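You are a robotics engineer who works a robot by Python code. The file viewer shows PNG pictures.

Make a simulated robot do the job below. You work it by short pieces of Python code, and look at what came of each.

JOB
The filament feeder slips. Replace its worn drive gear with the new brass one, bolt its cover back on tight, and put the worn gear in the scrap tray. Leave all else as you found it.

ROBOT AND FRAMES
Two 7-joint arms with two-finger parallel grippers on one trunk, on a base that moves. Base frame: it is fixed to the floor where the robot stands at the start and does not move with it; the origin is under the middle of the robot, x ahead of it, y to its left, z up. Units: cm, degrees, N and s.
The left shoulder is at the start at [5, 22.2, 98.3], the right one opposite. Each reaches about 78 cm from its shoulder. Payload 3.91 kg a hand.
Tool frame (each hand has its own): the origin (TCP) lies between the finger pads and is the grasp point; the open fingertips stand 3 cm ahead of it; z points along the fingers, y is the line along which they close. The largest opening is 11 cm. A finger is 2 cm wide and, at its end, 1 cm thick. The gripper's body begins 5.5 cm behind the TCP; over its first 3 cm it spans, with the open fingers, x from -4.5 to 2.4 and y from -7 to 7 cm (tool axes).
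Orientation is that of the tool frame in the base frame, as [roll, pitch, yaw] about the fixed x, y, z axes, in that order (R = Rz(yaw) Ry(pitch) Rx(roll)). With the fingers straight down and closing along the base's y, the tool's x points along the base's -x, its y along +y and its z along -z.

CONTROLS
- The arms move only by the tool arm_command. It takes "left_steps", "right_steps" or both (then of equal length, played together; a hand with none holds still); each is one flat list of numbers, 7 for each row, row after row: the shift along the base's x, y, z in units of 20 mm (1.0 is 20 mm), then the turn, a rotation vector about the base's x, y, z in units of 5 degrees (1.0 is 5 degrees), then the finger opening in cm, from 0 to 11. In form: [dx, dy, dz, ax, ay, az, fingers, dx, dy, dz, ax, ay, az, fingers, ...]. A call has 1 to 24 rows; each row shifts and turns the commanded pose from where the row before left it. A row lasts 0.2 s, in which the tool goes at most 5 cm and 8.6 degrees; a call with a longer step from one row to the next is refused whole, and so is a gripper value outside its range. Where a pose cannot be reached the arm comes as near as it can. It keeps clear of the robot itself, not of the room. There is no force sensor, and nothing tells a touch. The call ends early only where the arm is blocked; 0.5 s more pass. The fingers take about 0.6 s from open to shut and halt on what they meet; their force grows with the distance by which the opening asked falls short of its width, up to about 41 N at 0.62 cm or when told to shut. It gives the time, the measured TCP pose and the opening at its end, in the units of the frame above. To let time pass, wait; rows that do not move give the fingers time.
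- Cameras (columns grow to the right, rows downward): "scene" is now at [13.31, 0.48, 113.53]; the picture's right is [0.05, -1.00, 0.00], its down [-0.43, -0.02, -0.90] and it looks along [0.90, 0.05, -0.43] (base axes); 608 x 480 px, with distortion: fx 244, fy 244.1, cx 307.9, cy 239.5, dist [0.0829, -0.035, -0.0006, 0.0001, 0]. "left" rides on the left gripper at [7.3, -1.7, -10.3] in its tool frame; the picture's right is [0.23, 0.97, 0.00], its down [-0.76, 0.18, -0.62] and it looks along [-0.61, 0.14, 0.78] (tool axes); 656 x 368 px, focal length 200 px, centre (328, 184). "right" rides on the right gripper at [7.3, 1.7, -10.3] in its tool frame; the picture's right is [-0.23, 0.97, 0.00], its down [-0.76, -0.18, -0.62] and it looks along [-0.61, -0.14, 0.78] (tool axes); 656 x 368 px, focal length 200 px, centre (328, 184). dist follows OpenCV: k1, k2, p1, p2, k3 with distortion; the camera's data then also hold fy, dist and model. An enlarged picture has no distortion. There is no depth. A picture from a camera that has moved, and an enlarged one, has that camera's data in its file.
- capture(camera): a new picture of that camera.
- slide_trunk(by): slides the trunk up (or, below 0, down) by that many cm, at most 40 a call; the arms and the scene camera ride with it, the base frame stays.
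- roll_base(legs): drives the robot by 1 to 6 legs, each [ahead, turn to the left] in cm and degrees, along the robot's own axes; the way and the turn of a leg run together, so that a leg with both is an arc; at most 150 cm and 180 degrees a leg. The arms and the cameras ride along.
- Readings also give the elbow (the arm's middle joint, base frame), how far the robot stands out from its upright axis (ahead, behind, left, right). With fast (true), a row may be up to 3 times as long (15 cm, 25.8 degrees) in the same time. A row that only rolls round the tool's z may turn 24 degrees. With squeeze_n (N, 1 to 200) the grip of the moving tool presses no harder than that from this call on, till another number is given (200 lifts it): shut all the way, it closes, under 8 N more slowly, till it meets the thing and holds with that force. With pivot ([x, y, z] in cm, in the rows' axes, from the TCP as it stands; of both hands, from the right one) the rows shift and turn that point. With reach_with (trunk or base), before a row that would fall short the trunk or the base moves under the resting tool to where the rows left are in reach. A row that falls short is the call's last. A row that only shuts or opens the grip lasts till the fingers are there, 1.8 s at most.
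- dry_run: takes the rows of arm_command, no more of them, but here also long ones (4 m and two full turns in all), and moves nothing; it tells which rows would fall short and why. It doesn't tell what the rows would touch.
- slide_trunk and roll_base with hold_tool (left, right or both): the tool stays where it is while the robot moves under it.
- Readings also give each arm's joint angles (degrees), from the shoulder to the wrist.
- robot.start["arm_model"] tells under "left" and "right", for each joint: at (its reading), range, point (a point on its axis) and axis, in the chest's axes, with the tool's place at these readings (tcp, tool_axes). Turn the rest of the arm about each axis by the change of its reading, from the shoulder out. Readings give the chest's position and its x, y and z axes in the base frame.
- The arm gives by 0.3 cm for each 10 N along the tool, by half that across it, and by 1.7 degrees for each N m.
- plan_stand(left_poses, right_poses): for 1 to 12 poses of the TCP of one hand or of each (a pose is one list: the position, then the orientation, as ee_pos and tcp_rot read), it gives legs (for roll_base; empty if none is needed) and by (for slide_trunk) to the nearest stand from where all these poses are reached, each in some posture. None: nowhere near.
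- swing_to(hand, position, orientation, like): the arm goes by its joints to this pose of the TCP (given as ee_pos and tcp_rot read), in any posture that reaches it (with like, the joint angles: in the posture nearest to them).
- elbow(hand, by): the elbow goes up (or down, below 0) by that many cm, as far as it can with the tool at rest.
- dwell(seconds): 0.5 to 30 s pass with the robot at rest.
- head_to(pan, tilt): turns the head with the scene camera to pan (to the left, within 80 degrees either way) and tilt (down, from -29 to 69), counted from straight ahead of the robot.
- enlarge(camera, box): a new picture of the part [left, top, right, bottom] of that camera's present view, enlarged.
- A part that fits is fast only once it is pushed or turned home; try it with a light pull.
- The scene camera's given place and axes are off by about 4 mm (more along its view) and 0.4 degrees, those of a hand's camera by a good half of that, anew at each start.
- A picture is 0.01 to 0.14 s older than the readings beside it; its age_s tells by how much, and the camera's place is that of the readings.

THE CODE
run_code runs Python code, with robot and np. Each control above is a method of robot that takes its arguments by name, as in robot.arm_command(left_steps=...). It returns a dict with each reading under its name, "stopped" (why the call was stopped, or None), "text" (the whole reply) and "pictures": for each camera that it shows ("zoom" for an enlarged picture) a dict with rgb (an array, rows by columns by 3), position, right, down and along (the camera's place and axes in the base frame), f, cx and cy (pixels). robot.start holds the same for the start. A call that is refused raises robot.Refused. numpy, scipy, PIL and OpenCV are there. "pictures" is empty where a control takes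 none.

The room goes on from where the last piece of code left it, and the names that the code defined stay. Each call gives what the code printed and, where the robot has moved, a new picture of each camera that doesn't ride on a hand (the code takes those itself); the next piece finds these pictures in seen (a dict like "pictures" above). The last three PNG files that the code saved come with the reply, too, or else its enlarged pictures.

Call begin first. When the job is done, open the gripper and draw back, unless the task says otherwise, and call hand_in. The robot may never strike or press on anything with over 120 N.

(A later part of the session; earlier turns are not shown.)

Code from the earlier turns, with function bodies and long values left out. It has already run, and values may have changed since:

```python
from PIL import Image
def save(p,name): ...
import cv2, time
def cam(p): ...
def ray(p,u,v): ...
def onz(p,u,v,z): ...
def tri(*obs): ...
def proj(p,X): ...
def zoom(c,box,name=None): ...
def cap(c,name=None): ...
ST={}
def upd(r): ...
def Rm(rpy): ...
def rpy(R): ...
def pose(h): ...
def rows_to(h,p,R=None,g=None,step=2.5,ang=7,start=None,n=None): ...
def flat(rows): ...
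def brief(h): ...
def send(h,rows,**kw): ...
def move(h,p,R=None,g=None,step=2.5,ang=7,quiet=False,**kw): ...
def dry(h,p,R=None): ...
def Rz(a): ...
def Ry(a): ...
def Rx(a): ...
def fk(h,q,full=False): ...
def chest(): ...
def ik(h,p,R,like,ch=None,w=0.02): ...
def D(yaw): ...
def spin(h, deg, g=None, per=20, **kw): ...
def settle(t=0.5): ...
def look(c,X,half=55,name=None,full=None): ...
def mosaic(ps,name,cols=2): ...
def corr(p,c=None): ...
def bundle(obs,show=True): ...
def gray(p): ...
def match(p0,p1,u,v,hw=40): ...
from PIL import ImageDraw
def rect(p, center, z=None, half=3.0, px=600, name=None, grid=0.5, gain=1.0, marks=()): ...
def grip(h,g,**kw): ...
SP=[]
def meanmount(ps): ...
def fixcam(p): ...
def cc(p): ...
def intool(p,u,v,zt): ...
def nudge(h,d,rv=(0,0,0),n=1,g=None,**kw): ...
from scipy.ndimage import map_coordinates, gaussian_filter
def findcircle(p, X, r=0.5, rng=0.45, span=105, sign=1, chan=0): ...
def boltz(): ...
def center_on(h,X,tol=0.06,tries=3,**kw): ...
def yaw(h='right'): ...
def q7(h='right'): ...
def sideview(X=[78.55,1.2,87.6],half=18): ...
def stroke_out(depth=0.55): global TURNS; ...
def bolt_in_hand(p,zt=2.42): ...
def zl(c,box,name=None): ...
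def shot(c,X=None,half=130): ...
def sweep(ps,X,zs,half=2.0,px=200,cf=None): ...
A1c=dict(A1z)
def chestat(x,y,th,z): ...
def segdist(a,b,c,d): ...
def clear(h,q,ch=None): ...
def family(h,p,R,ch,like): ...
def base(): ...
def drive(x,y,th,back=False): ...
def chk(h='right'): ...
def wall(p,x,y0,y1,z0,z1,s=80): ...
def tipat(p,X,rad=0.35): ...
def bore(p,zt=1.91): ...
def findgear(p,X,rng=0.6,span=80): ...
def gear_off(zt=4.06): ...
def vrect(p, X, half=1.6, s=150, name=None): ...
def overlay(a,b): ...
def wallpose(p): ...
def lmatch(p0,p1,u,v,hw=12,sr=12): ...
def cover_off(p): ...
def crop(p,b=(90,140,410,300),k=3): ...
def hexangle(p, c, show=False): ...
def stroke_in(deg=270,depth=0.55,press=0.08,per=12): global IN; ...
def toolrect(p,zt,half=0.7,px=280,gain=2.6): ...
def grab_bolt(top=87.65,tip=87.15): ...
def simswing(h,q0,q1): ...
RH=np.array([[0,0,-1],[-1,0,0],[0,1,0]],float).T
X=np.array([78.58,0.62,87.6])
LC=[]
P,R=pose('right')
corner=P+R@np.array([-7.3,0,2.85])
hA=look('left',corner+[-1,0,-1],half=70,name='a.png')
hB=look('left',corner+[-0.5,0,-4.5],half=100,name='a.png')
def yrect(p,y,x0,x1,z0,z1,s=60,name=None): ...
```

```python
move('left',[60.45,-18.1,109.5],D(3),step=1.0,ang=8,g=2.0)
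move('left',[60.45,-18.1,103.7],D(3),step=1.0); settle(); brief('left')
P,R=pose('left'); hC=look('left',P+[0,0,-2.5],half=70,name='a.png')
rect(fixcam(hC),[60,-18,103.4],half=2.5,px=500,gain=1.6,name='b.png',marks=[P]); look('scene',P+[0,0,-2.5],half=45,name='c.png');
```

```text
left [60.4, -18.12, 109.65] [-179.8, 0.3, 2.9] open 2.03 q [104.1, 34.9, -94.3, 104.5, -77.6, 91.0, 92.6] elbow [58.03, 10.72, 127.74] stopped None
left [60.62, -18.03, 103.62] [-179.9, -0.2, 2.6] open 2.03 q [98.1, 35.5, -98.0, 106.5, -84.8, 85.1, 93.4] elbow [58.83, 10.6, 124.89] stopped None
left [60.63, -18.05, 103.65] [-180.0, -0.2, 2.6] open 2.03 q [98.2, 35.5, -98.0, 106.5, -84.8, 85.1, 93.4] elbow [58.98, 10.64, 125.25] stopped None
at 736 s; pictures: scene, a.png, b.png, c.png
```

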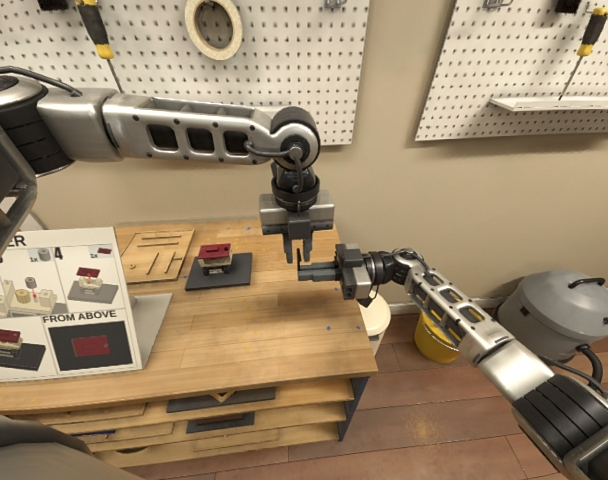

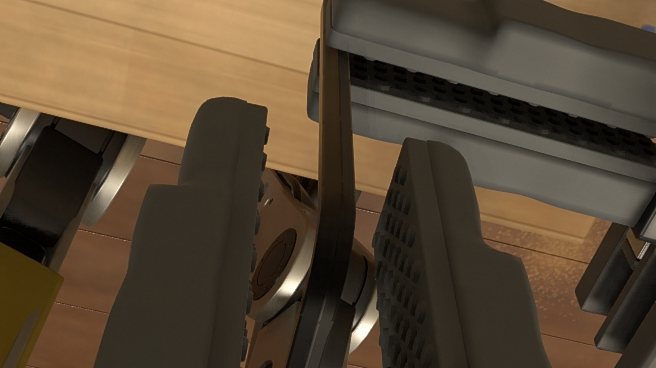

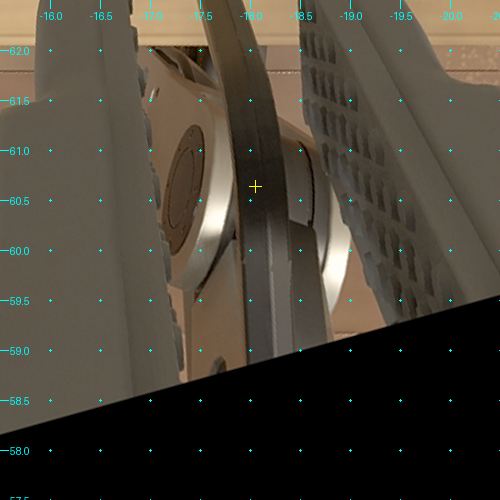

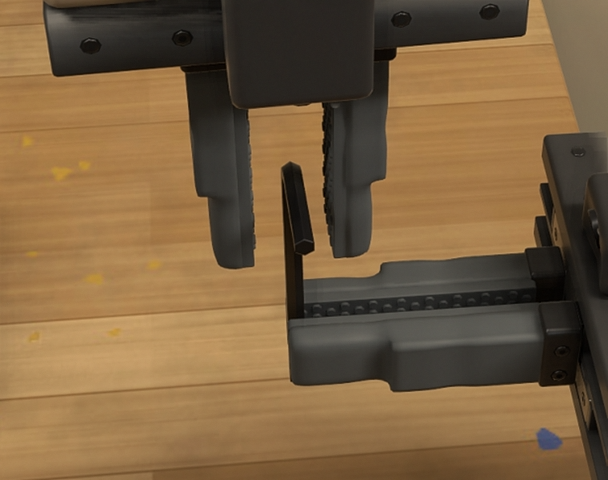

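```python
nudge('left',[-0.14,-0.07,0]); grip('left',0.9); grip('left',0,squeeze_n=200); settle(); brief('left'); brief('right')
HL0=pose('left'); HR0=pose('right')
P,R=pose('left'); h1=look('left',P+[0,0,-4],half=70); s1=look('scene',P+[0,0,-2.5],half=45); r1=look('right',P+[0,0,-8],half=60)
assert 0.25<ST['left_opening']<0.55
grip('right',2.0); settle(); nudge('right',[0,-3,0],n=3); settle(); brief('left')
h2=look('left',P+[0,0,-4],half=70); s2=look('scene',P+[0,0,-2.5],half=45); r2=look('right',P+[0,0,-8],half=90)
mosaic([h1,h2,r1,r2],'a.png'); mosaic([s1,s2],'b.png')
```

```text
left opening 0.86
left opening 0.44
left [60.24, -18.24, 103.6] [-180.0, -0.3, 3.2] open 0.44 q [98.1, 35.2, -98.0, 106.6, -84.8, 85.1, 94.3] elbow [58.94, 10.5, 124.97] stopped None
right [60.9, -20.83, 96.12] [133.7, 89.7, -136.4] open 0.42 q [42.0, 7.3, -50.4, 57.9, -53.4, 74.6, 84.8] elbow [32.96, -46.18, 100.77] stopped None
right opening 2.03
left [60.24, -18.23, 103.58] [-180.0, -0.2, 3.2] open 0.44 q [98.1, 35.2, -98.0, 106.6, -84.8, 85.1, 94.3] elbow [58.7, 10.47, 124.72] stopped None
at 741 s; pictures: scene, a.png, b.png
```

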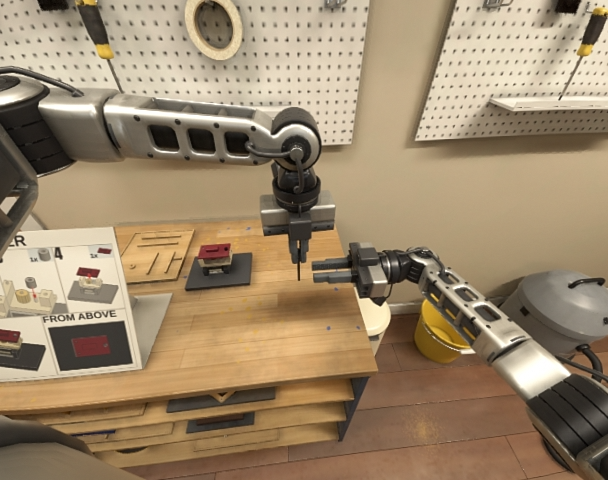

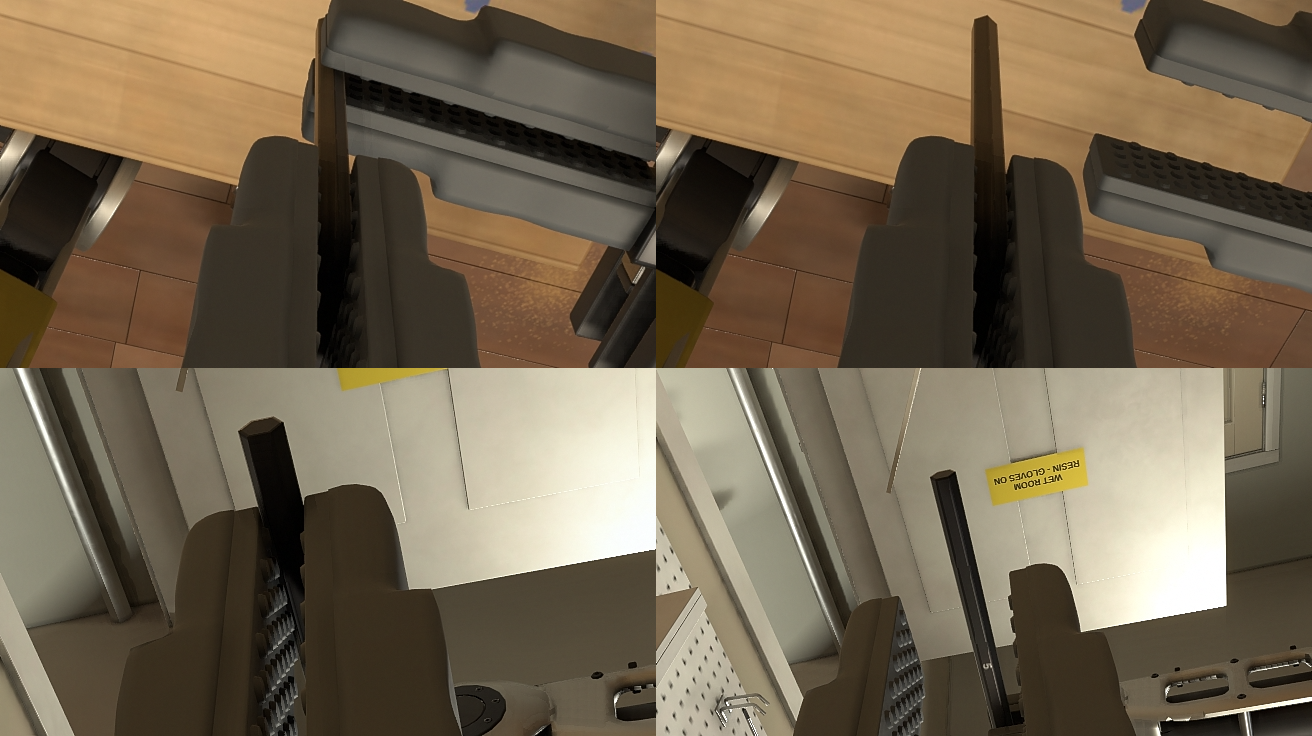

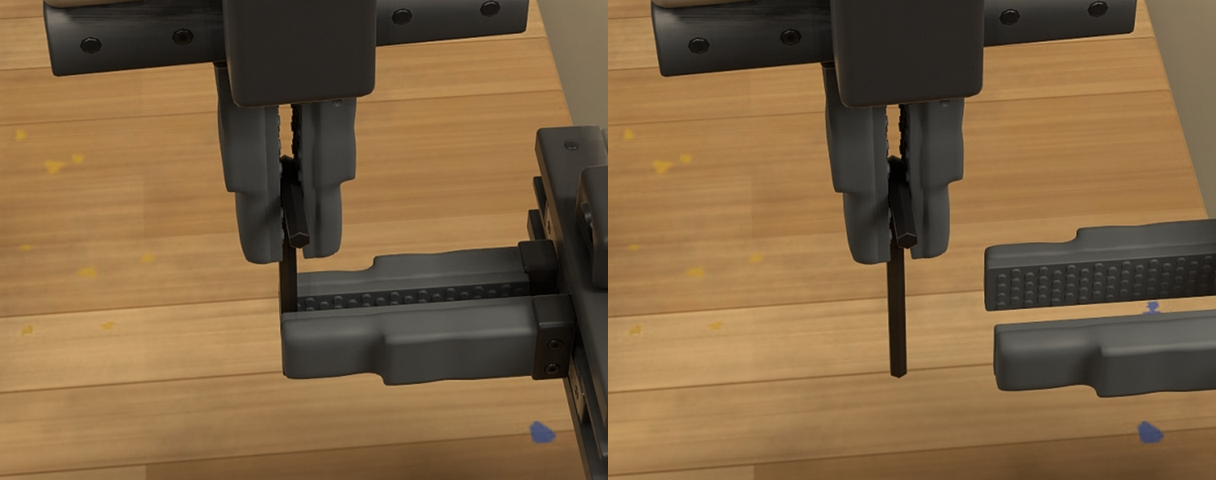

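```python
T,e=tri((cc(h2),328.5,22),(cc(r2),287,107)); P,R=h2['tool']; print(T,e,R.T@(T-P))
print(intool(h2,328.5,22,9.55),intool(h2,328.5,22,9.75))
F5,e=tri((cc(r2),331,298),(cc(h2),331,108)); print(R.T@(F5-P),e)
move('right',[58,-30,97],RH,quiet=True)
print([ (round(yaw_),hexangle(p,c)) for (p,c),yaw_ in zip(LC[7:],(0,90,158,68,-22,-112,-22))])
move('left',[70,-8,104],D(-30),ang=8); move('left',[78.3,1.2,99.5],D(-68),step=1.5,ang=8); chk('left'); settle()
upd(robot.head_to(pan=38,tilt=38))
p=look('left',[78.58,0.62,88],half=55,name='a.png'); save(sideview([78.58,0.62,88.5],20),'b.png')
```

```text
[ 60.928 -18.165  93.892] [0.016, 0.016] [ 0.657 -0.026  9.691]
[ 0.686 -0.039  9.55 ] [ 0.62  -0.022  9.75 ]
[ 0.812 -0.053  4.794] [0.041, 0.041]
[(0, (np.float64(51.0), 1.15)), (90, (np.float64(50.0), 1.43)), (158, (np.float64(59.0), 0.73)), (68, (np.float64(49.0), 1.09)), (-22, (np.float64(49.0), 1.21)), (-112, (np.float64(50.0), 1.36)), (-22, (np.float64(52.0), 1.12))]
left [69.94, -7.92, 104.19] [179.9, 0.1, -30.0] open 0.44 q [98.2, 49.6, -98.1, 95.7, -84.9, 87.6, 35.9] elbow [56.36, 17.61, 124.14] stopped None
left [78.62, 1.14, 99.24] [179.9, -0.3, -68.4] open 0.44 q [92.2, 52.6, -99.6, 74.6, -86.4, 82.4, -26.3] elbow [56.02, 18.97, 121.58] stopped None
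   clear [21.2, 16.3, 17.3]
at 748 s; pictures: scene, a.png, b.png
```

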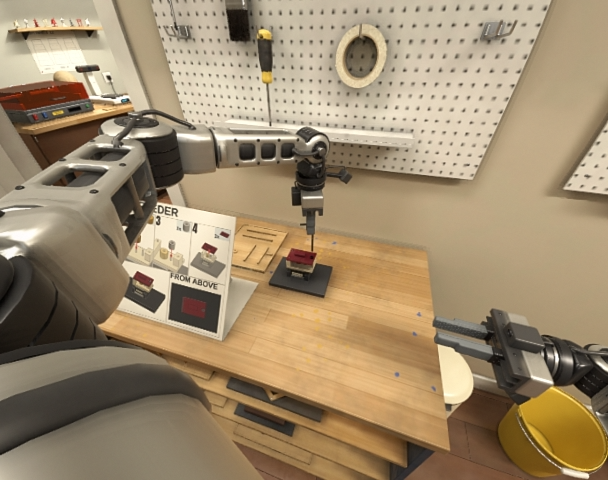

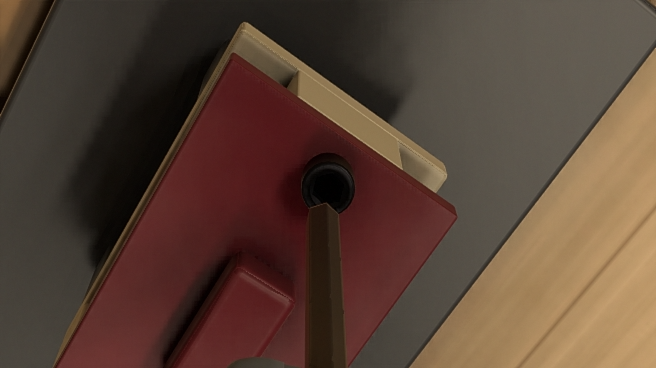

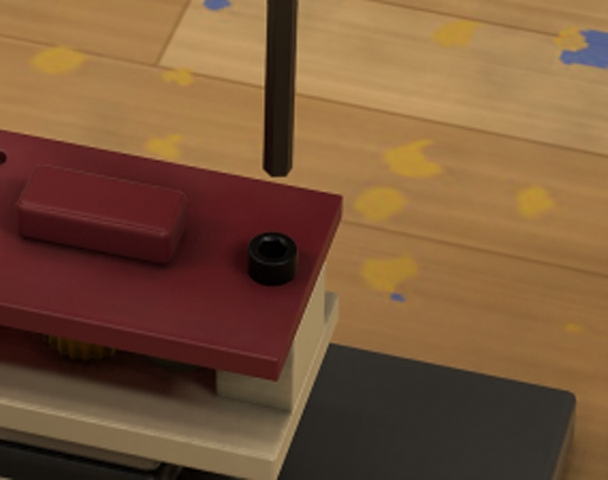

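```python
TIP=np.array([0.66,-0.03,9.69]); BT=np.array([78.58,0.62,87.6])
def tip(): P,R=pose('left'); return P+R@TIP
def lateral(p,X,zk,zb,half=0.9,s=200):
    q=cc(p) if 'tool' in p else p
    v=np.array(X,float)-q['position']; v[2]=0; v/=np.linalg.norm(v); rt=np.array([v[1],-v[0],0]); t=np.arange(-half,half,1/s); out=[]
    for zs,w in((zk,0.265),(zb,0.5)):
        Y=np.array([X[0],X[1],0])+t[None,:,None]*rt+np.array(zs)[:,None,None]*np.array([0,0,1.])-q['position']
        d=Y@q['along']; U=q['cx']+q['f']*(Y@q['right'])/d; V=q['cy']+q['f']*(Y@q['down'])/d
        prof=np.log(cv2.remap(p['rgb'],U.astype(np.float32),V.astype(np.float32),cv2.INTER_LINEAR)[...,0].astype(float).mean(0)+10)
        g=np.gradient(gaussian_filter(prof,2)); best=(-9,0,0)
        for ww in np.arange(w-0.035,w+0.036,0.005):
            k=int(round(ww*s)); sc=g[2*k:]-g[:-2*k]; i=int(sc.argmax())
            if sc[i]>best[0]: best=(sc[i],t[i+k],ww)
        out.append(best)
    return rt,out[1][1]-out[0][1],(round(out[0][2],3),round(out[1][2],3))
def key_off(show=True):
    settle(); p=look('left',BT+[0,0,0.3],half=55); sv=sideview(BT+[0,0,0.5],12); zt=tip()[2]
    c,sc=findcircle(p,BT,span=170); Xl=c
    o,dd=ray(sv,*proj(sv,BT)); 
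    r1,o1,w1=lateral(p,Xl,np.linspace(max(zt,87.6)+1.8,max(zt,87.6)+2.6,9),np.linspace(87.2,87.6,7))
    r2,o2,w2=lateral(sv,SB,np.linspace(max(zt+0.3,88.7),max(zt+0.3,88.7)+0.5,9),np.linspace(87.15,87.5,7))
    d=np.linalg.solve(np.array([r1[:2],r2[:2]]),[o1,o2])
    print('tip',tip(),'bolt-key: left',round(o1,3),w1,'scene',round(o2,3),w2,'=> d',d,' by model',(c-tip())[:2],'open',ST['left_opening'],'yaw',yaw('left'))
    ims=[vrect(sv,SB+[0,0,0.5],half=1.5,s=140),rect(fixcam(p),c,half=1.05,px=420,gain=2.2,grid=0)]
    return np.r_[d,0],ims
sv=sideview([78.58,0.62,88.5],20); SB=onz(sv,272,247,87.6); print(SB)
o,dd=ray(sv,272,247); SB=o+dd*np.linalg.norm(BT-o); SBz=SB[2]; print(SB)
move('left',pose('left')[0]+(BT+[0,0,0.55]-tip()),D(-69.5),step=0.6)
d,ims=key_off(); mosaic(ims,'a.png')
```

```text
[79.391  1.52  87.6  ]
[78.85   1.363 88.108]
left [78.21, 1.15, 97.88] [179.9, 0.1, -69.1] open 0.44 q [90.8, 52.7, -100.1, 75.4, -87.2, 81.2, -26.3] elbow [55.94, 18.83, 121.24] stopped None
tip [78.442  0.544 88.189] bolt-key: left 0.145 (np.float64(0.25), np.float64(0.465)) scene 0.15 (np.float64(0.26), np.float64(0.465)) => d [ 0.233 -0.088]  by model [ 0.298 -0.104] open 0.44 yaw -69.1
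at 749 s; pictures: scene, a.png
```

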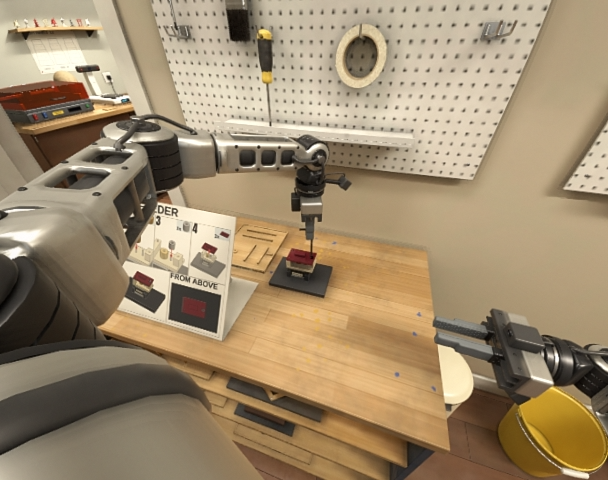

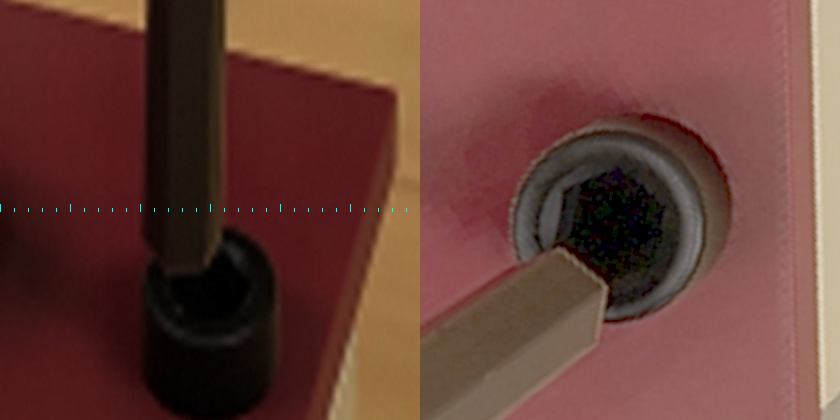

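```python
def key_off():
    settle(); p=look('left',BT+[0,0,0.3],half=55); sv=sideview(BT+[0,0,0.5],12); zt=tip()[2]
    c,sc=findcircle(p,BT,span=170); h=max(zt-87.6,0)
    r1,o1,w1=lateral(p,c,87.6+h+np.linspace(1.8,2.6,9),np.linspace(87.2,87.6,7))
    r2,o2,w2=lateral(sv,SB,SB[2]+max(h+0.25,0.6)+np.linspace(0,0.4,9),SB[2]+np.linspace(-0.6,-0.25,7))
    d=np.linalg.solve(np.array([r1[:2],r2[:2]]),[o1,o2])
    print('tip',tip(),'left %.2f scene %.2f'%(o1,o2),'=> d',d,' model',(c-tip())[:2],'open',ST['left_opening'],'yaw',yaw('left'))
    ims=[vrect(sv,SB+[0,0,0.3],half=1.5,s=140),rect(fixcam(p),c,half=1.05,px=420,gain=2.2,grid=0)]
    return np.r_[d,0],ims
nudge('left',[0,0,-0.25])
for i in range(5):
    d,ims=key_off()
    if np.linalg.norm(d)<0.06: break
    nudge('left',d*0.85)
mosaic(ims,'a.png')
```

```text
tip [78.312  0.624 88.069] left 0.12 scene 0.27 => d [ 0.279 -0.2  ]  model [ 0.288 -0.164] open 0.44 yaw -69.1
tip [78.762  0.624 88.039] left -0.02 scene 0.06 => d [ 0.018 -0.052]  model [ 0.048 -0.064] open 0.44 yaw -69.1
at 751 s; pictures: scene, a.png
```

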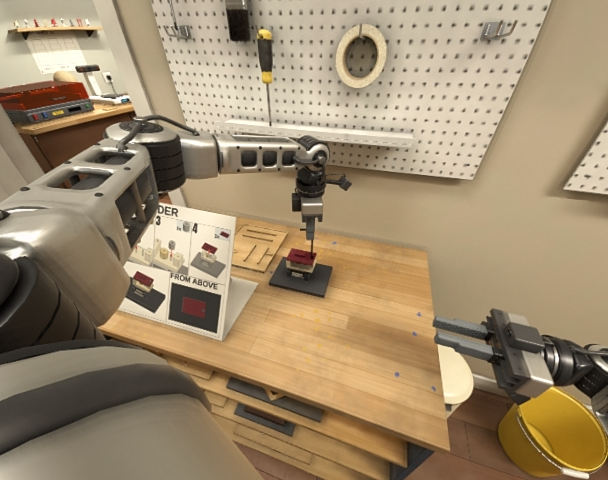

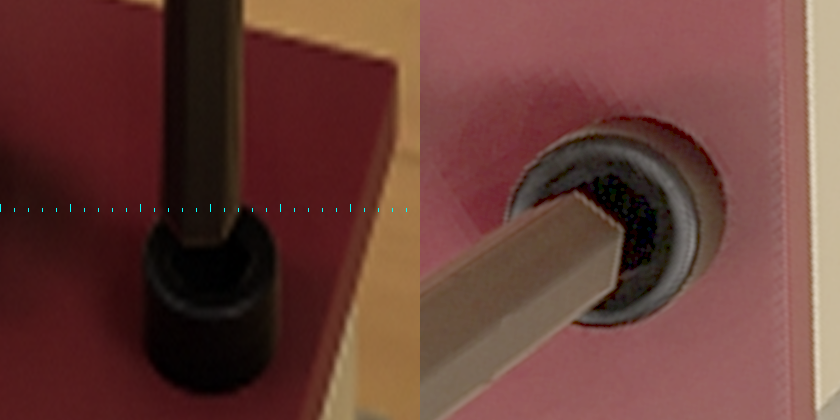

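```python
def track():
    z=zoom('scene',TBOX); return z
u,v=proj(cap('scene'),[78.7,1.4,91.7]); TBOX=[int(u-25),int(v-25),int(u+25),int(v+25)]
tk0=track(); save(tk0,'b.png')
uvF=proj(tk0,SB+[-0.3,0.3,7.0]).astype(int); uvB=proj(tk0,SB+[0,2.5,0]).astype(int); print(uvF,uvB)
def descent():
    t=track(); a=lmatch(tk0,t,int(uvF[0]),int(uvF[1]),hw=35,sr=35); b=lmatch(tk0,t,int(uvB[0]),int(uvB[1]),hw=35,sr=35)
    sc=(proj(tk0,SB+[0,0,6])-proj(tk0,SB+[0,0,7]))[1]; return round(float((a-b)[1]/sc),2)
out=[]
for dv in([0.02,-0.05,-0.2],[0,0,-0.2],[0,0,-0.2],[0,0,-0.2]):
    nudge('left',dv,n=2); d,ims=key_off(); print('   down',descent()); out.append(ims[0])
mosaic(out+[ims[1]],'a.png',cols=3)
```

```text
[301 146] [231 313]
tip [78.642  0.434 87.869] left 0.04 scene -0.02 => d [0.028 0.029]  model [-0.112  0.176] open 0.44 yaw -69.1
   down 0.22
tip [78.712  0.474 87.719] left 0.02 scene -0.03 => d [0.005 0.028]  model [-0.112  0.176] open 0.44 yaw -69.1
   down 0.37
tip [78.586  0.48  87.358] left 0.04 scene -0.03 => d [0.022 0.038]  model [-0.086  0.14 ] open 0.44 yaw -69.1
   down 0.65
tip [78.607  0.47  87.339] left 0.04 scene 0.01 => d [0.038 0.006]  model [0.003 0.05 ] open 0.44 yaw -69.1
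   down 0.67
at 756 s; pictures: scene, b.png, a.png
```

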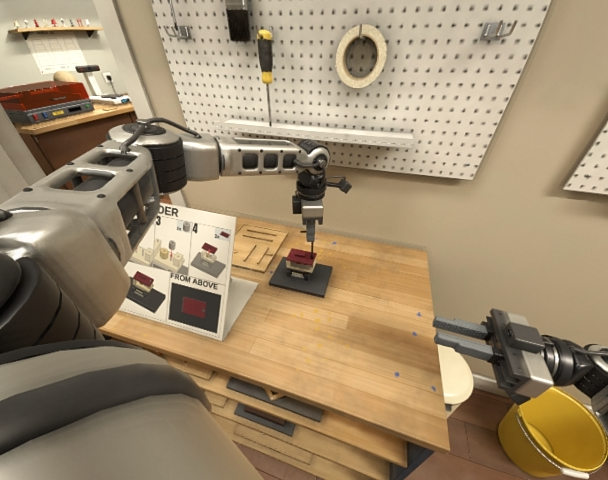

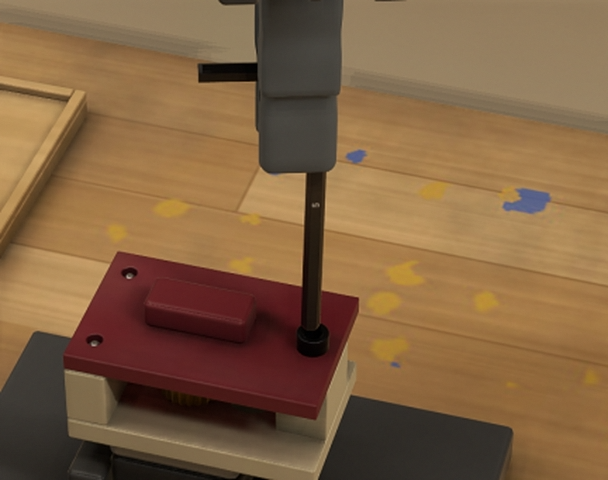

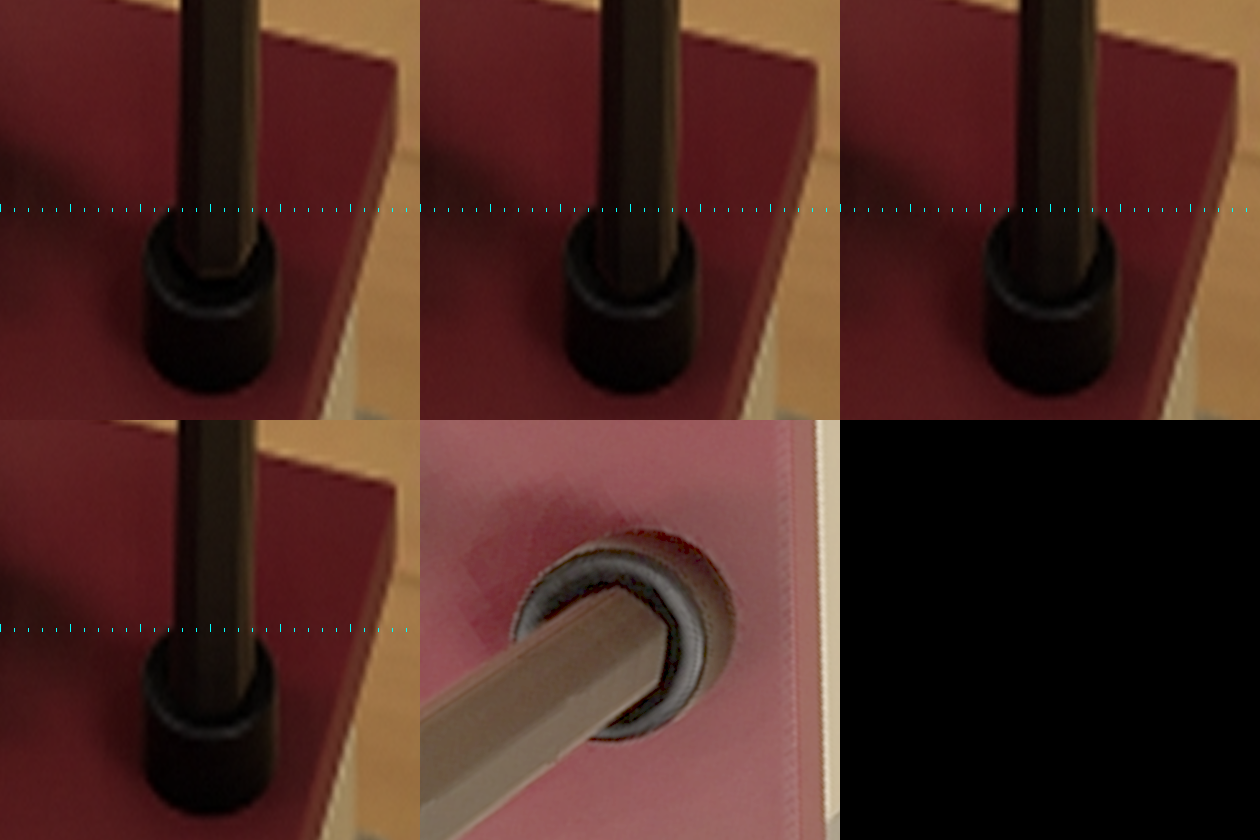

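```python
CMDYAW=-69.3
def turnkey(deg,n=2):
    global CMDYAW
    P,R=pose('left'); pv=R@np.array([0.72,-0.03,9.69])
    send('left',[[0,0,0,0,0,-deg/n/5,0]]*n,pivot=[float(x) for x in pv]); CMDYAW-=deg; settle(0.6)
    print('cmd',round(CMDYAW,1),'read',ST['left_tcp_rot'],ST['left_ee_pos'],'open',ST['left_opening'],ST['stopped'])
o0=ST['left_opening']; ims=[]
for k in range(8):
    turnkey(5)
    if k%2: ims.append(track())
    if ST['left_opening']>o0+0.08: break
ims.append(track())
mosaic(ims[-4:],'a.png'); look('left',BT+[0,0,3],half=70,name='b.png');
```

```text
cmd -74.3 read [179.8, 0.3, -74.3] [78.5, 1.1, 97.08] open 0.44 None
cmd -79.3 read [-179.8, 0.2, -79.2] [78.51, 1.12, 97.08] open 0.45 None
cmd -84.3 read [179.9, -0.1, -84.0] [78.55, 1.24, 97.02] open 0.45 None
cmd -89.3 read [179.9, -0.2, -89.1] [78.58, 1.25, 97.02] open 0.45 None
cmd -94.3 read [-179.9, -0.2, -94.2] [78.68, 1.13, 96.99] open 0.45 None
cmd -99.3 read [-179.7, -0.2, -98.6] [78.69, 1.13, 96.99] open 0.45 None
cmd -104.3 read [-179.9, 0.0, -104.0] [78.67, 1.21, 96.89] open 0.45 None
cmd -109.3 read [179.8, 0.1, -108.7] [78.89, 1.03, 96.97] open 0.45 None
at 767 s; pictures: scene, a.png, b.png
```

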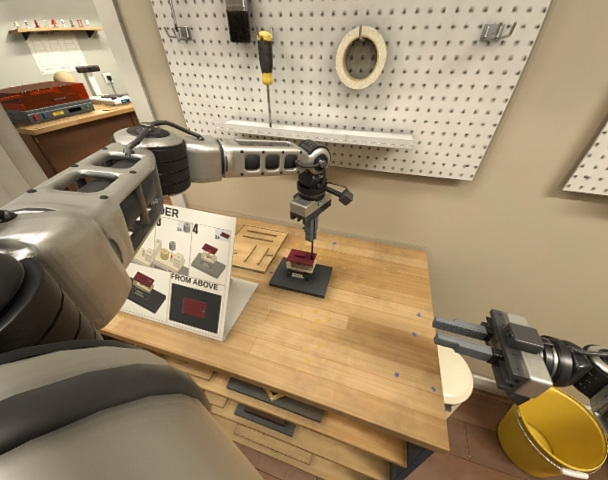

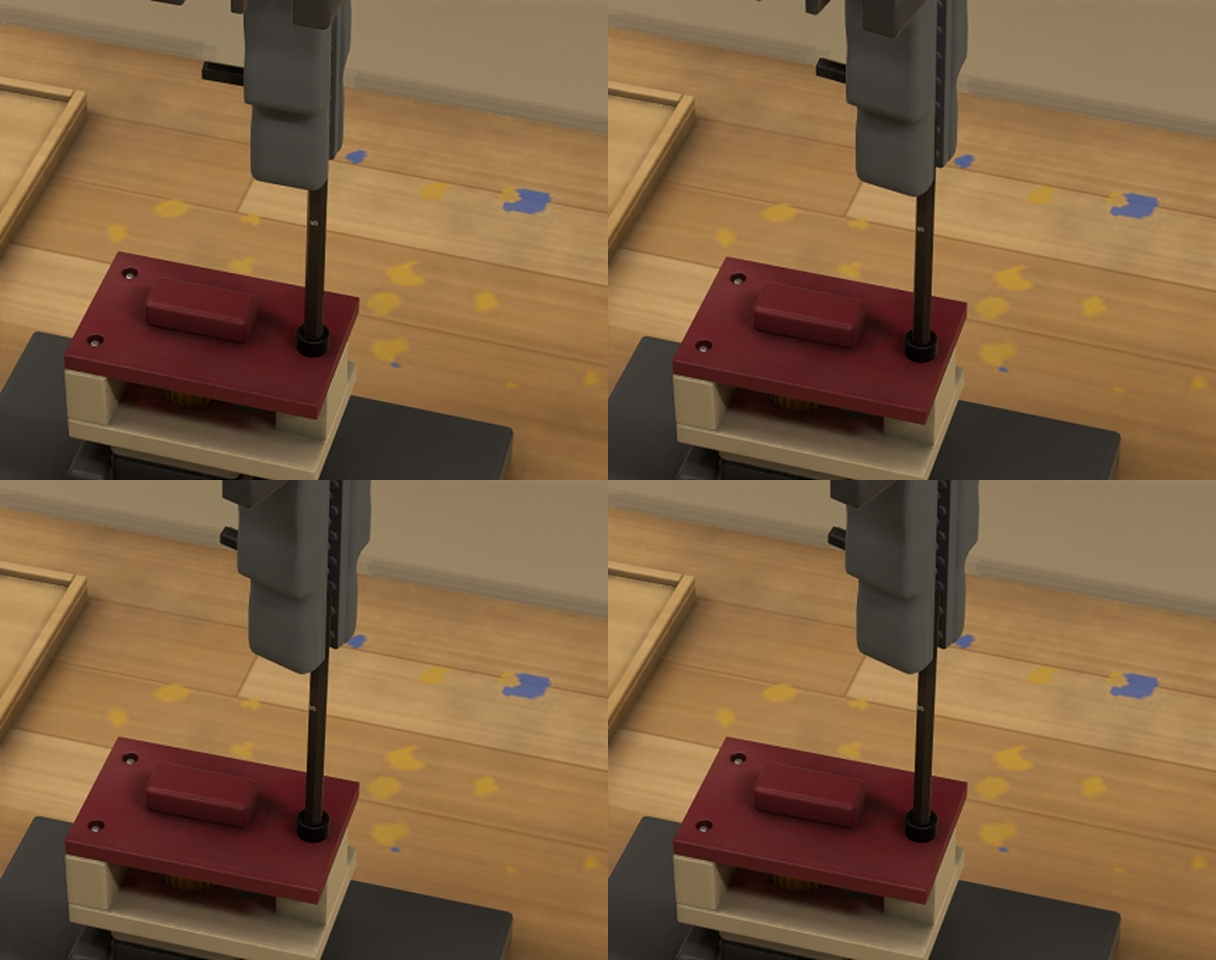

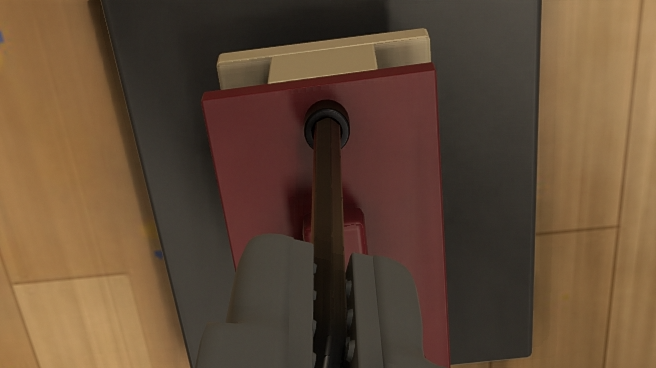

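```python
ims=[]
def lag(): return ((yaw('left')-CMDYAW+180)%360)-180
for k in range(15):
    turnkey(5)
    if k%4==3: ims.append(track())
    if ST['left_opening']>o0+0.08 or lag()>2.0 or q7('left')<-150: break
ims.append(track()); brief('left'); chk('left')
mosaic(ims[-4:],'a.png'); look('left',BT+[0,0,3],half=70,name='b.png');
```

```text
cmd -114.3 read [179.9, 0.0, -114.0] [78.95, 1.18, 97.05] open 0.45 None
cmd -119.3 read [-179.9, -0.3, -119.0] [79.0, 1.2, 97.04] open 0.45 None
cmd -124.3 read [179.7, 0.1, -124.2] [78.9, 1.11, 97.09] open 0.45 None
cmd -129.3 read [180.0, 0.2, -128.8] [78.96, 1.07, 97.05] open 0.45 None
cmd -134.3 read [179.9, 0.0, -133.6] [79.16, 1.0, 96.95] open 0.45 None
cmd -139.3 read [179.8, -0.1, -138.6] [79.17, 0.97, 97.0] open 0.48 None
cmd -144.3 read [179.8, -0.3, -143.7] [79.18, 0.98, 96.98] open 0.48 None
cmd -149.3 read [179.7, 0.0, -148.5] [79.28, 0.92, 97.0] open 0.48 None
cmd -154.3 read [-180.0, -0.2, -153.6] [79.29, 0.91, 97.0] open 0.48 None
cmd -159.3 read [179.8, -0.1, -158.5] [79.33, 0.73, 96.9] open 0.48 None
cmd -164.3 read [179.6, -0.4, -163.4] [79.34, 0.76, 96.89] open 0.49 None
cmd -169.3 read [179.9, 0.1, -168.7] [79.28, 0.73, 96.89] open 0.46 None
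cmd -174.3 read [179.7, -0.3, -173.7] [79.25, 0.45, 97.0] open 0.46 None
cmd -179.3 read [-180.0, -0.1, -178.6] [79.31, 0.52, 97.01] open 0.46 None
cmd -184.3 read [-179.9, 0.3, 177.1] [79.3, 0.49, 97.01] open 0.55 None
left [79.3, 0.49, 97.01] [-179.9, 0.3, 177.1] open 0.55 q [87.1, 49.9, -97.3, 70.7, -88.7, 80.2, -141.7] elbow [56.45, 17.72, 120.76] stopped None
   clear [20.0, 15.0, 18.2]
at 787 s; pictures: scene, a.png, b.png
```

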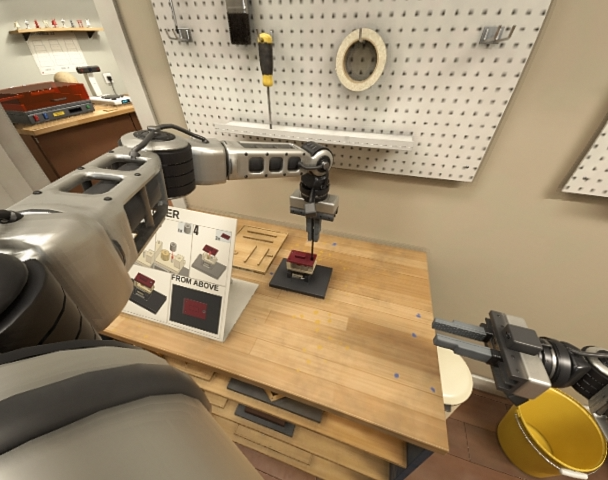

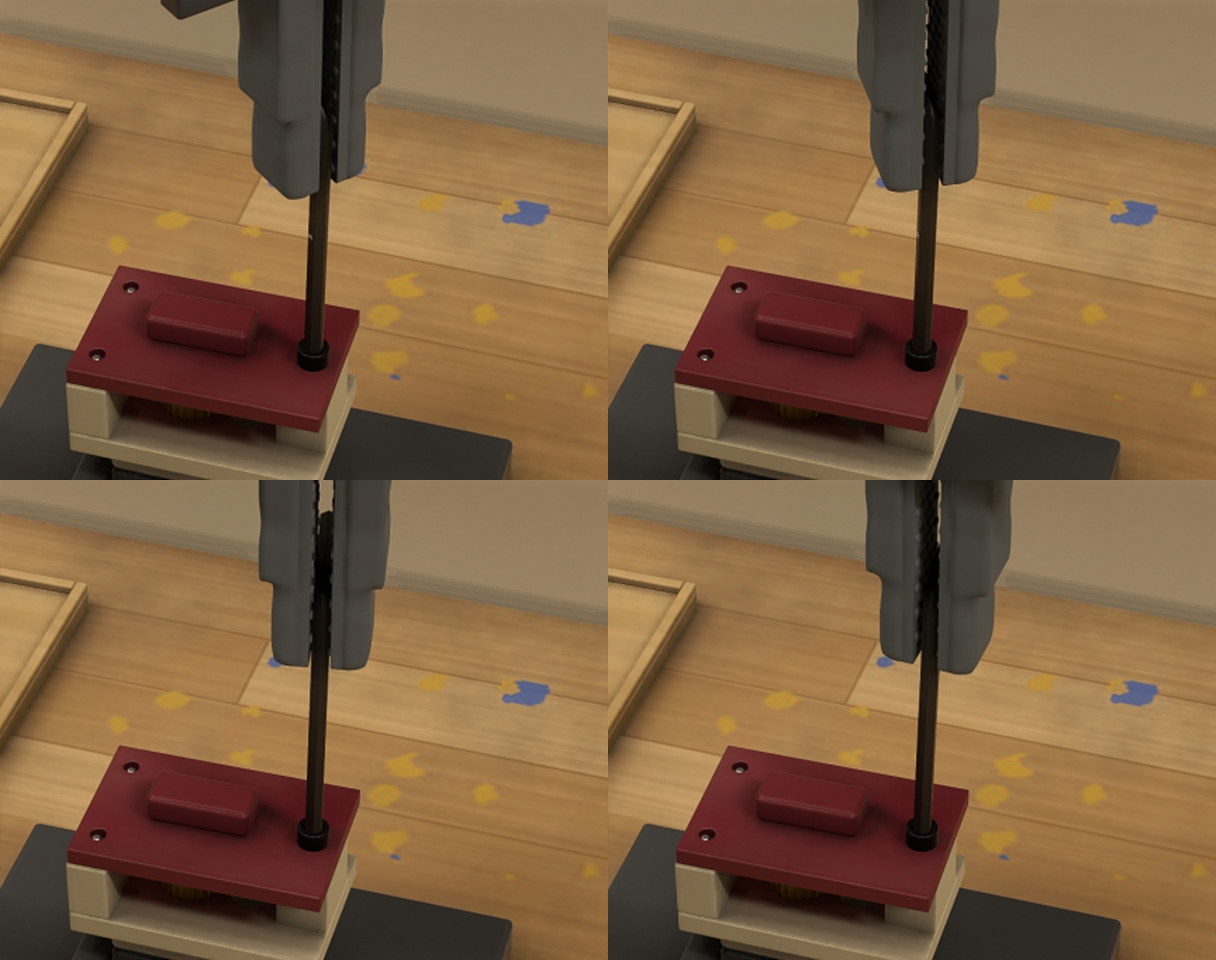

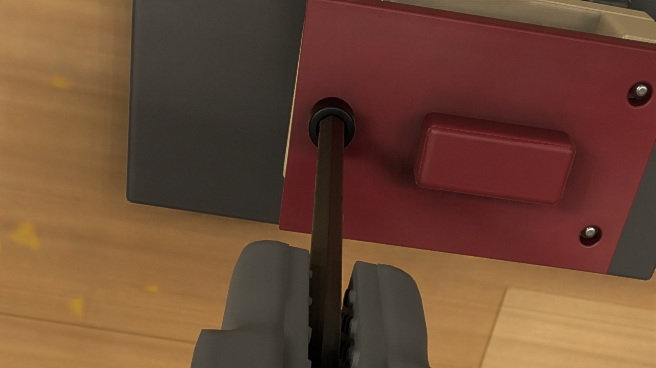

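```python
turnkey(3); o1=ST['left_opening']; dwl=settle(1.5); print('after wait',ST['left_opening'],lag())
turnkey(-4); turnkey(-3); turnkey(-2)
print('lag',lag())
```

```text
cmd -187.3 read [-179.9, 0.4, 174.3] [79.29, 0.49, 97.0] open 0.67 None
after wait 0.67 1.6000000000000227
cmd -183.3 read [-179.6, 0.3, 177.9] [79.26, 0.48, 97.0] open 0.54 None
cmd -180.3 read [180.0, 0.2, -179.7] [79.09, 0.43, 96.99] open 0.48 None
cmd -178.3 read [179.8, -0.2, -178.0] [79.14, 0.43, 96.99] open 0.45 None
lag 0.30000000000001137
at 794 s; pictures: scene
```

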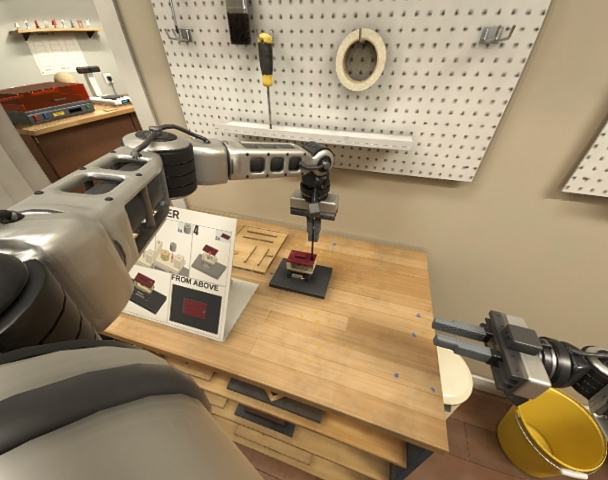

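```python
turnkey(-2.5)
nudge('left',[0,0,0.9],n=4); nudge('left',[0,0,2.5],n=3); settle(); brief('left')
move('left',pose('left')[0]+[1.5,0,0],quiet=True); spin('left',80,per=10); move('left',[78.3,2.8,99.5],D(-90),quiet=True); settle()
p=look('left',BT,half=55,name='a.png'); c,sc=findcircle(p,BT); print(c,sc,hexangle(p,c))
mosaic([rect(fixcam(p),c,half=0.8,px=400,gain=2.6,grid=0),rect(fixcam(SP[4]),[78.61,0.64,87.6],half=0.8,px=400,gain=2.6,grid=0)],'b.png'); print(hexangle(SP[4],np.array([78.61,0.64,87.6])),hexangle(SP[0],np.array([78.56,0.51,87.6])))
save(sideview([78.5,3,86],25),'c.png')
```

```text
cmd -175.8 read [179.6, -0.3, -175.9] [79.46, 0.42, 96.97] open 0.44 None
left [79.35, 0.43, 100.18] [-180.0, 0.0, -176.0] open 0.45 q [90.0, 50.2, -95.6, 71.1, -88.2, 84.6, -134.8] elbow [56.56, 17.78, 122.03] stopped None
[78.95  0.64 87.6 ] 0.11 (np.float64(46.0), 0.02)
(np.float64(8.0), 1.37) (np.float64(6.0), 1.17)
at 802 s; pictures: scene, a.png, b.png, c.png
```

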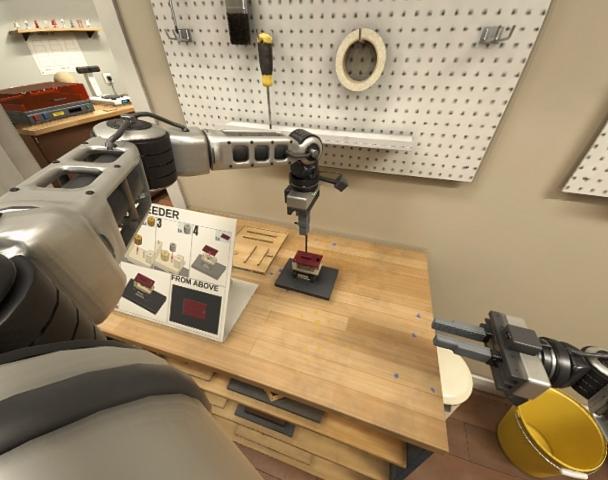

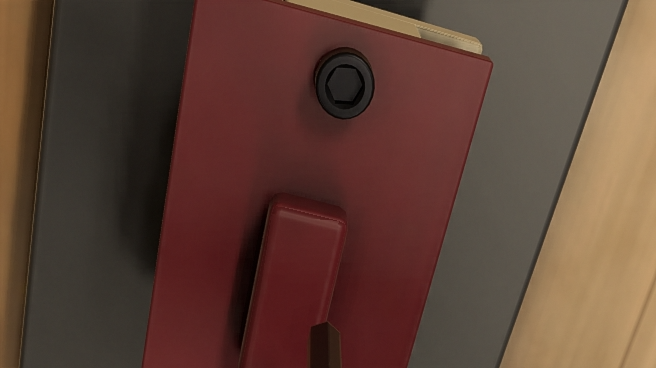

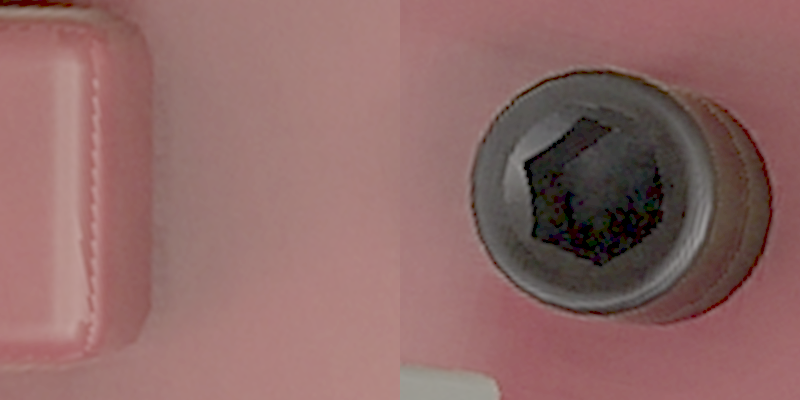

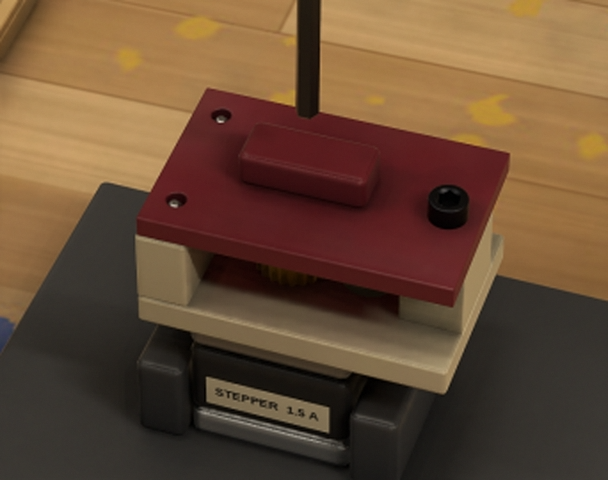

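```python
Xb=onz(cc(p),345,88,87.6); c,sc=findcircle(p,Xb); print(c,sc,hexangle(p,c))
move('left',[78.3,1.5,101],D(-90),quiet=True); settle(); pf=look('left',[78.5,3,84],half=130)
mosaic([rect(fixcam(pf),[78.5,3,79.35],half=12,px=600,grid=2,gain=1.3),rect(fixcam(A1c),[78.5,3,79.35],half=12,px=600,grid=2,gain=1.3)],'a.png')
rect(fixcam(pf),[78.5,2,87.0],half=5,px=700,grid=1,gain=1.5,name='b.png')
print(intool(p,328.5,0,9.69)); print(lmatch(h2,look('left',pose('left')[0]+[0,0,-4],half=70),328,30,hw=12,sr=15))
```

```text
[78.835 -0.975 87.6  ] 0.5 (np.float64(31.0), 0.8)
[ 5.237 -1.028  9.69 ]
[ 7.8 11.2]
at 803 s; pictures: scene, a.png, b.png
```

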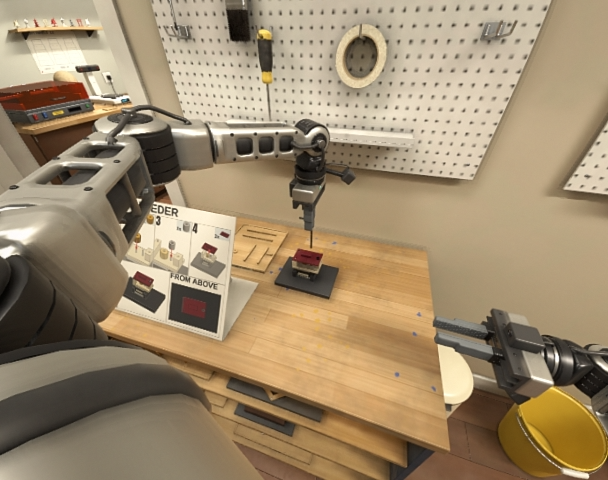

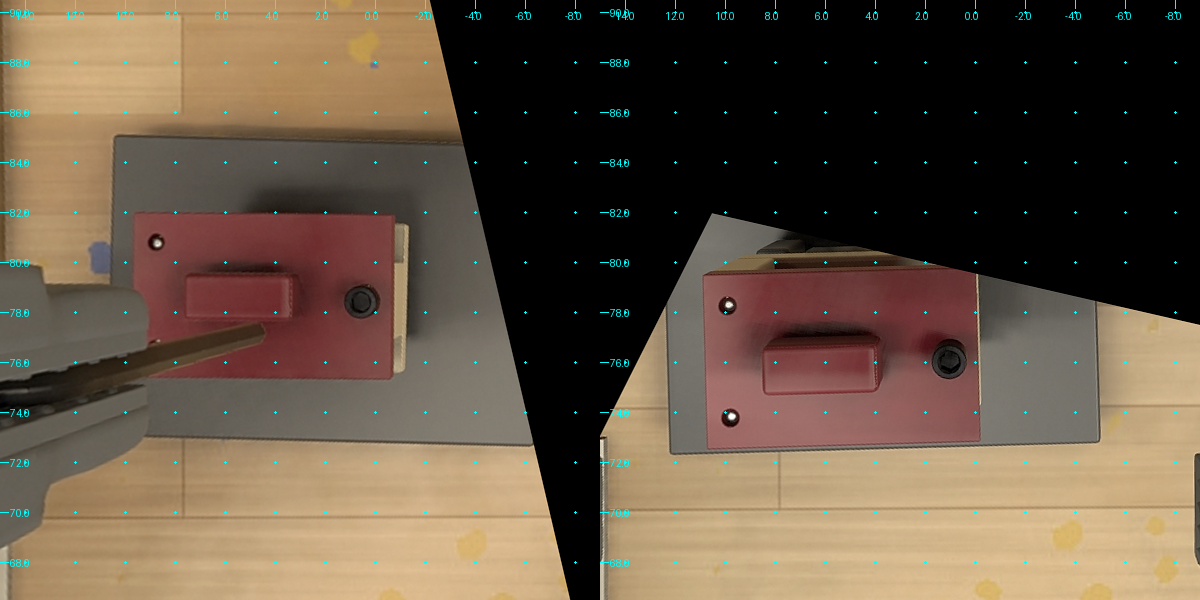

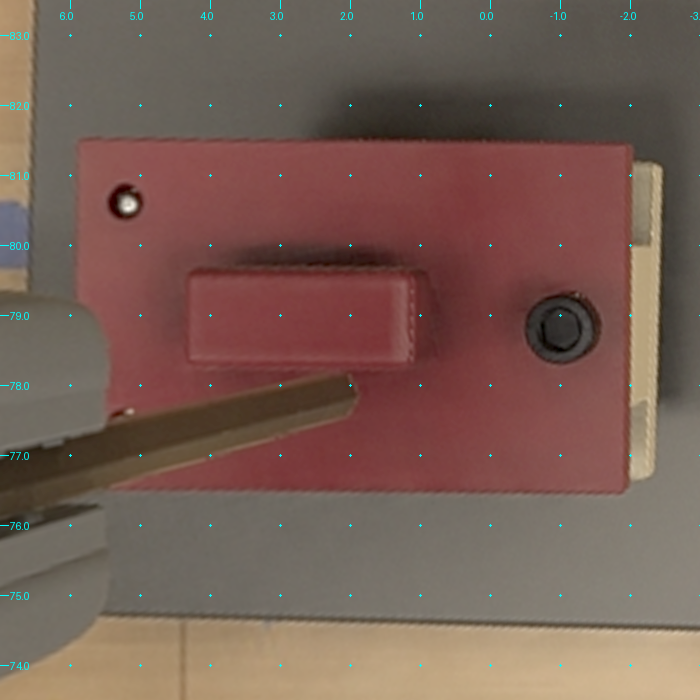

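```python
import os,glob
fs=sorted(glob.glob('*_zoom.png'),key=os.path.getmtime)[-16:]
for f in fs: print(f,Image.open(f).size)
ims=[]
for f in fs:
    I=np.array(Image.open(f).convert('RGB'))
    if I.shape[1]==656 and len(ims)<2:
        ims.append((255*(cv2.resize(I[85:175,285:375],None,fx=7,fy=7,interpolation=cv2.INTER_CUBIC)/255.)**(1/2.6)).astype(np.uint8)); print('use',f)
mosaic(ims,'a.png')
```

```text
Traceback (most recent call last):
  File "code116", line 9, in <module>
    mosaic(ims,'a.png')
    ~~~~~~^^^^^^^^^^^^^
  File "code23", line 18, in mosaic
    Image.fromarray(np.vstack([np.hstack(ims[i:i+cols]) for i in range(0,len(ims),cols)])).save(name)
                    ~~~~~~~~~^^^^^^^^^^^^^^^^^^^^^^^^^^^^^^^^^^^^^^^^^^^^^^^^^^^^^^^^^^^^
ValueError: need at least one array to concatenate
at 803 s; pictures: none, as the robot has not moved
```

```python
Xb=np.array([78.85,-0.98,87.6]); outs=[]
move('left',[76.8,1.0,99.0],D(-90),quiet=True); settle(); pa=look('left',Xb,half=55); ca,_=findcircle(pa,Xb); print(ca,hexangle(pa,ca))
spin('left',90,per=10); move('left',[76.8,0.5,99.0],D(0),quiet=True); settle(); pb=look('left',Xb,half=55); cb,_=findcircle(pb,Xb); print(cb,hexangle(pb,cb))
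def hexmarks(c,a): return [[c[0]+0.31*np.cos(np.radians(a+60*k)),c[1]+0.31*np.sin(np.radians(a+60*k))] for k in range(6)]
mosaic([rect(fixcam(pa),ca,half=0.7,px=420,gain=2.6,grid=0,marks=hexmarks(ca,4.5)),rect(fixcam(pb),cb,half=0.7,px=420,gain=2.6,grid=0,marks=hexmarks(cb,4.5)),rect(fixcam(SP[3]),[78.72,0.55,87.6],half=0.7,px=420,gain=2.6,grid=0,marks=hexmarks([78.72,0.55],7))],'a.png',cols=3)
```

```text
[78.81 -1.07 87.6 ] (np.float64(9.0), 0.94)
[78.9  -1.19 87.6 ] (np.float64(8.0), 0.98)
at 808 s; pictures: scene, a.png
```

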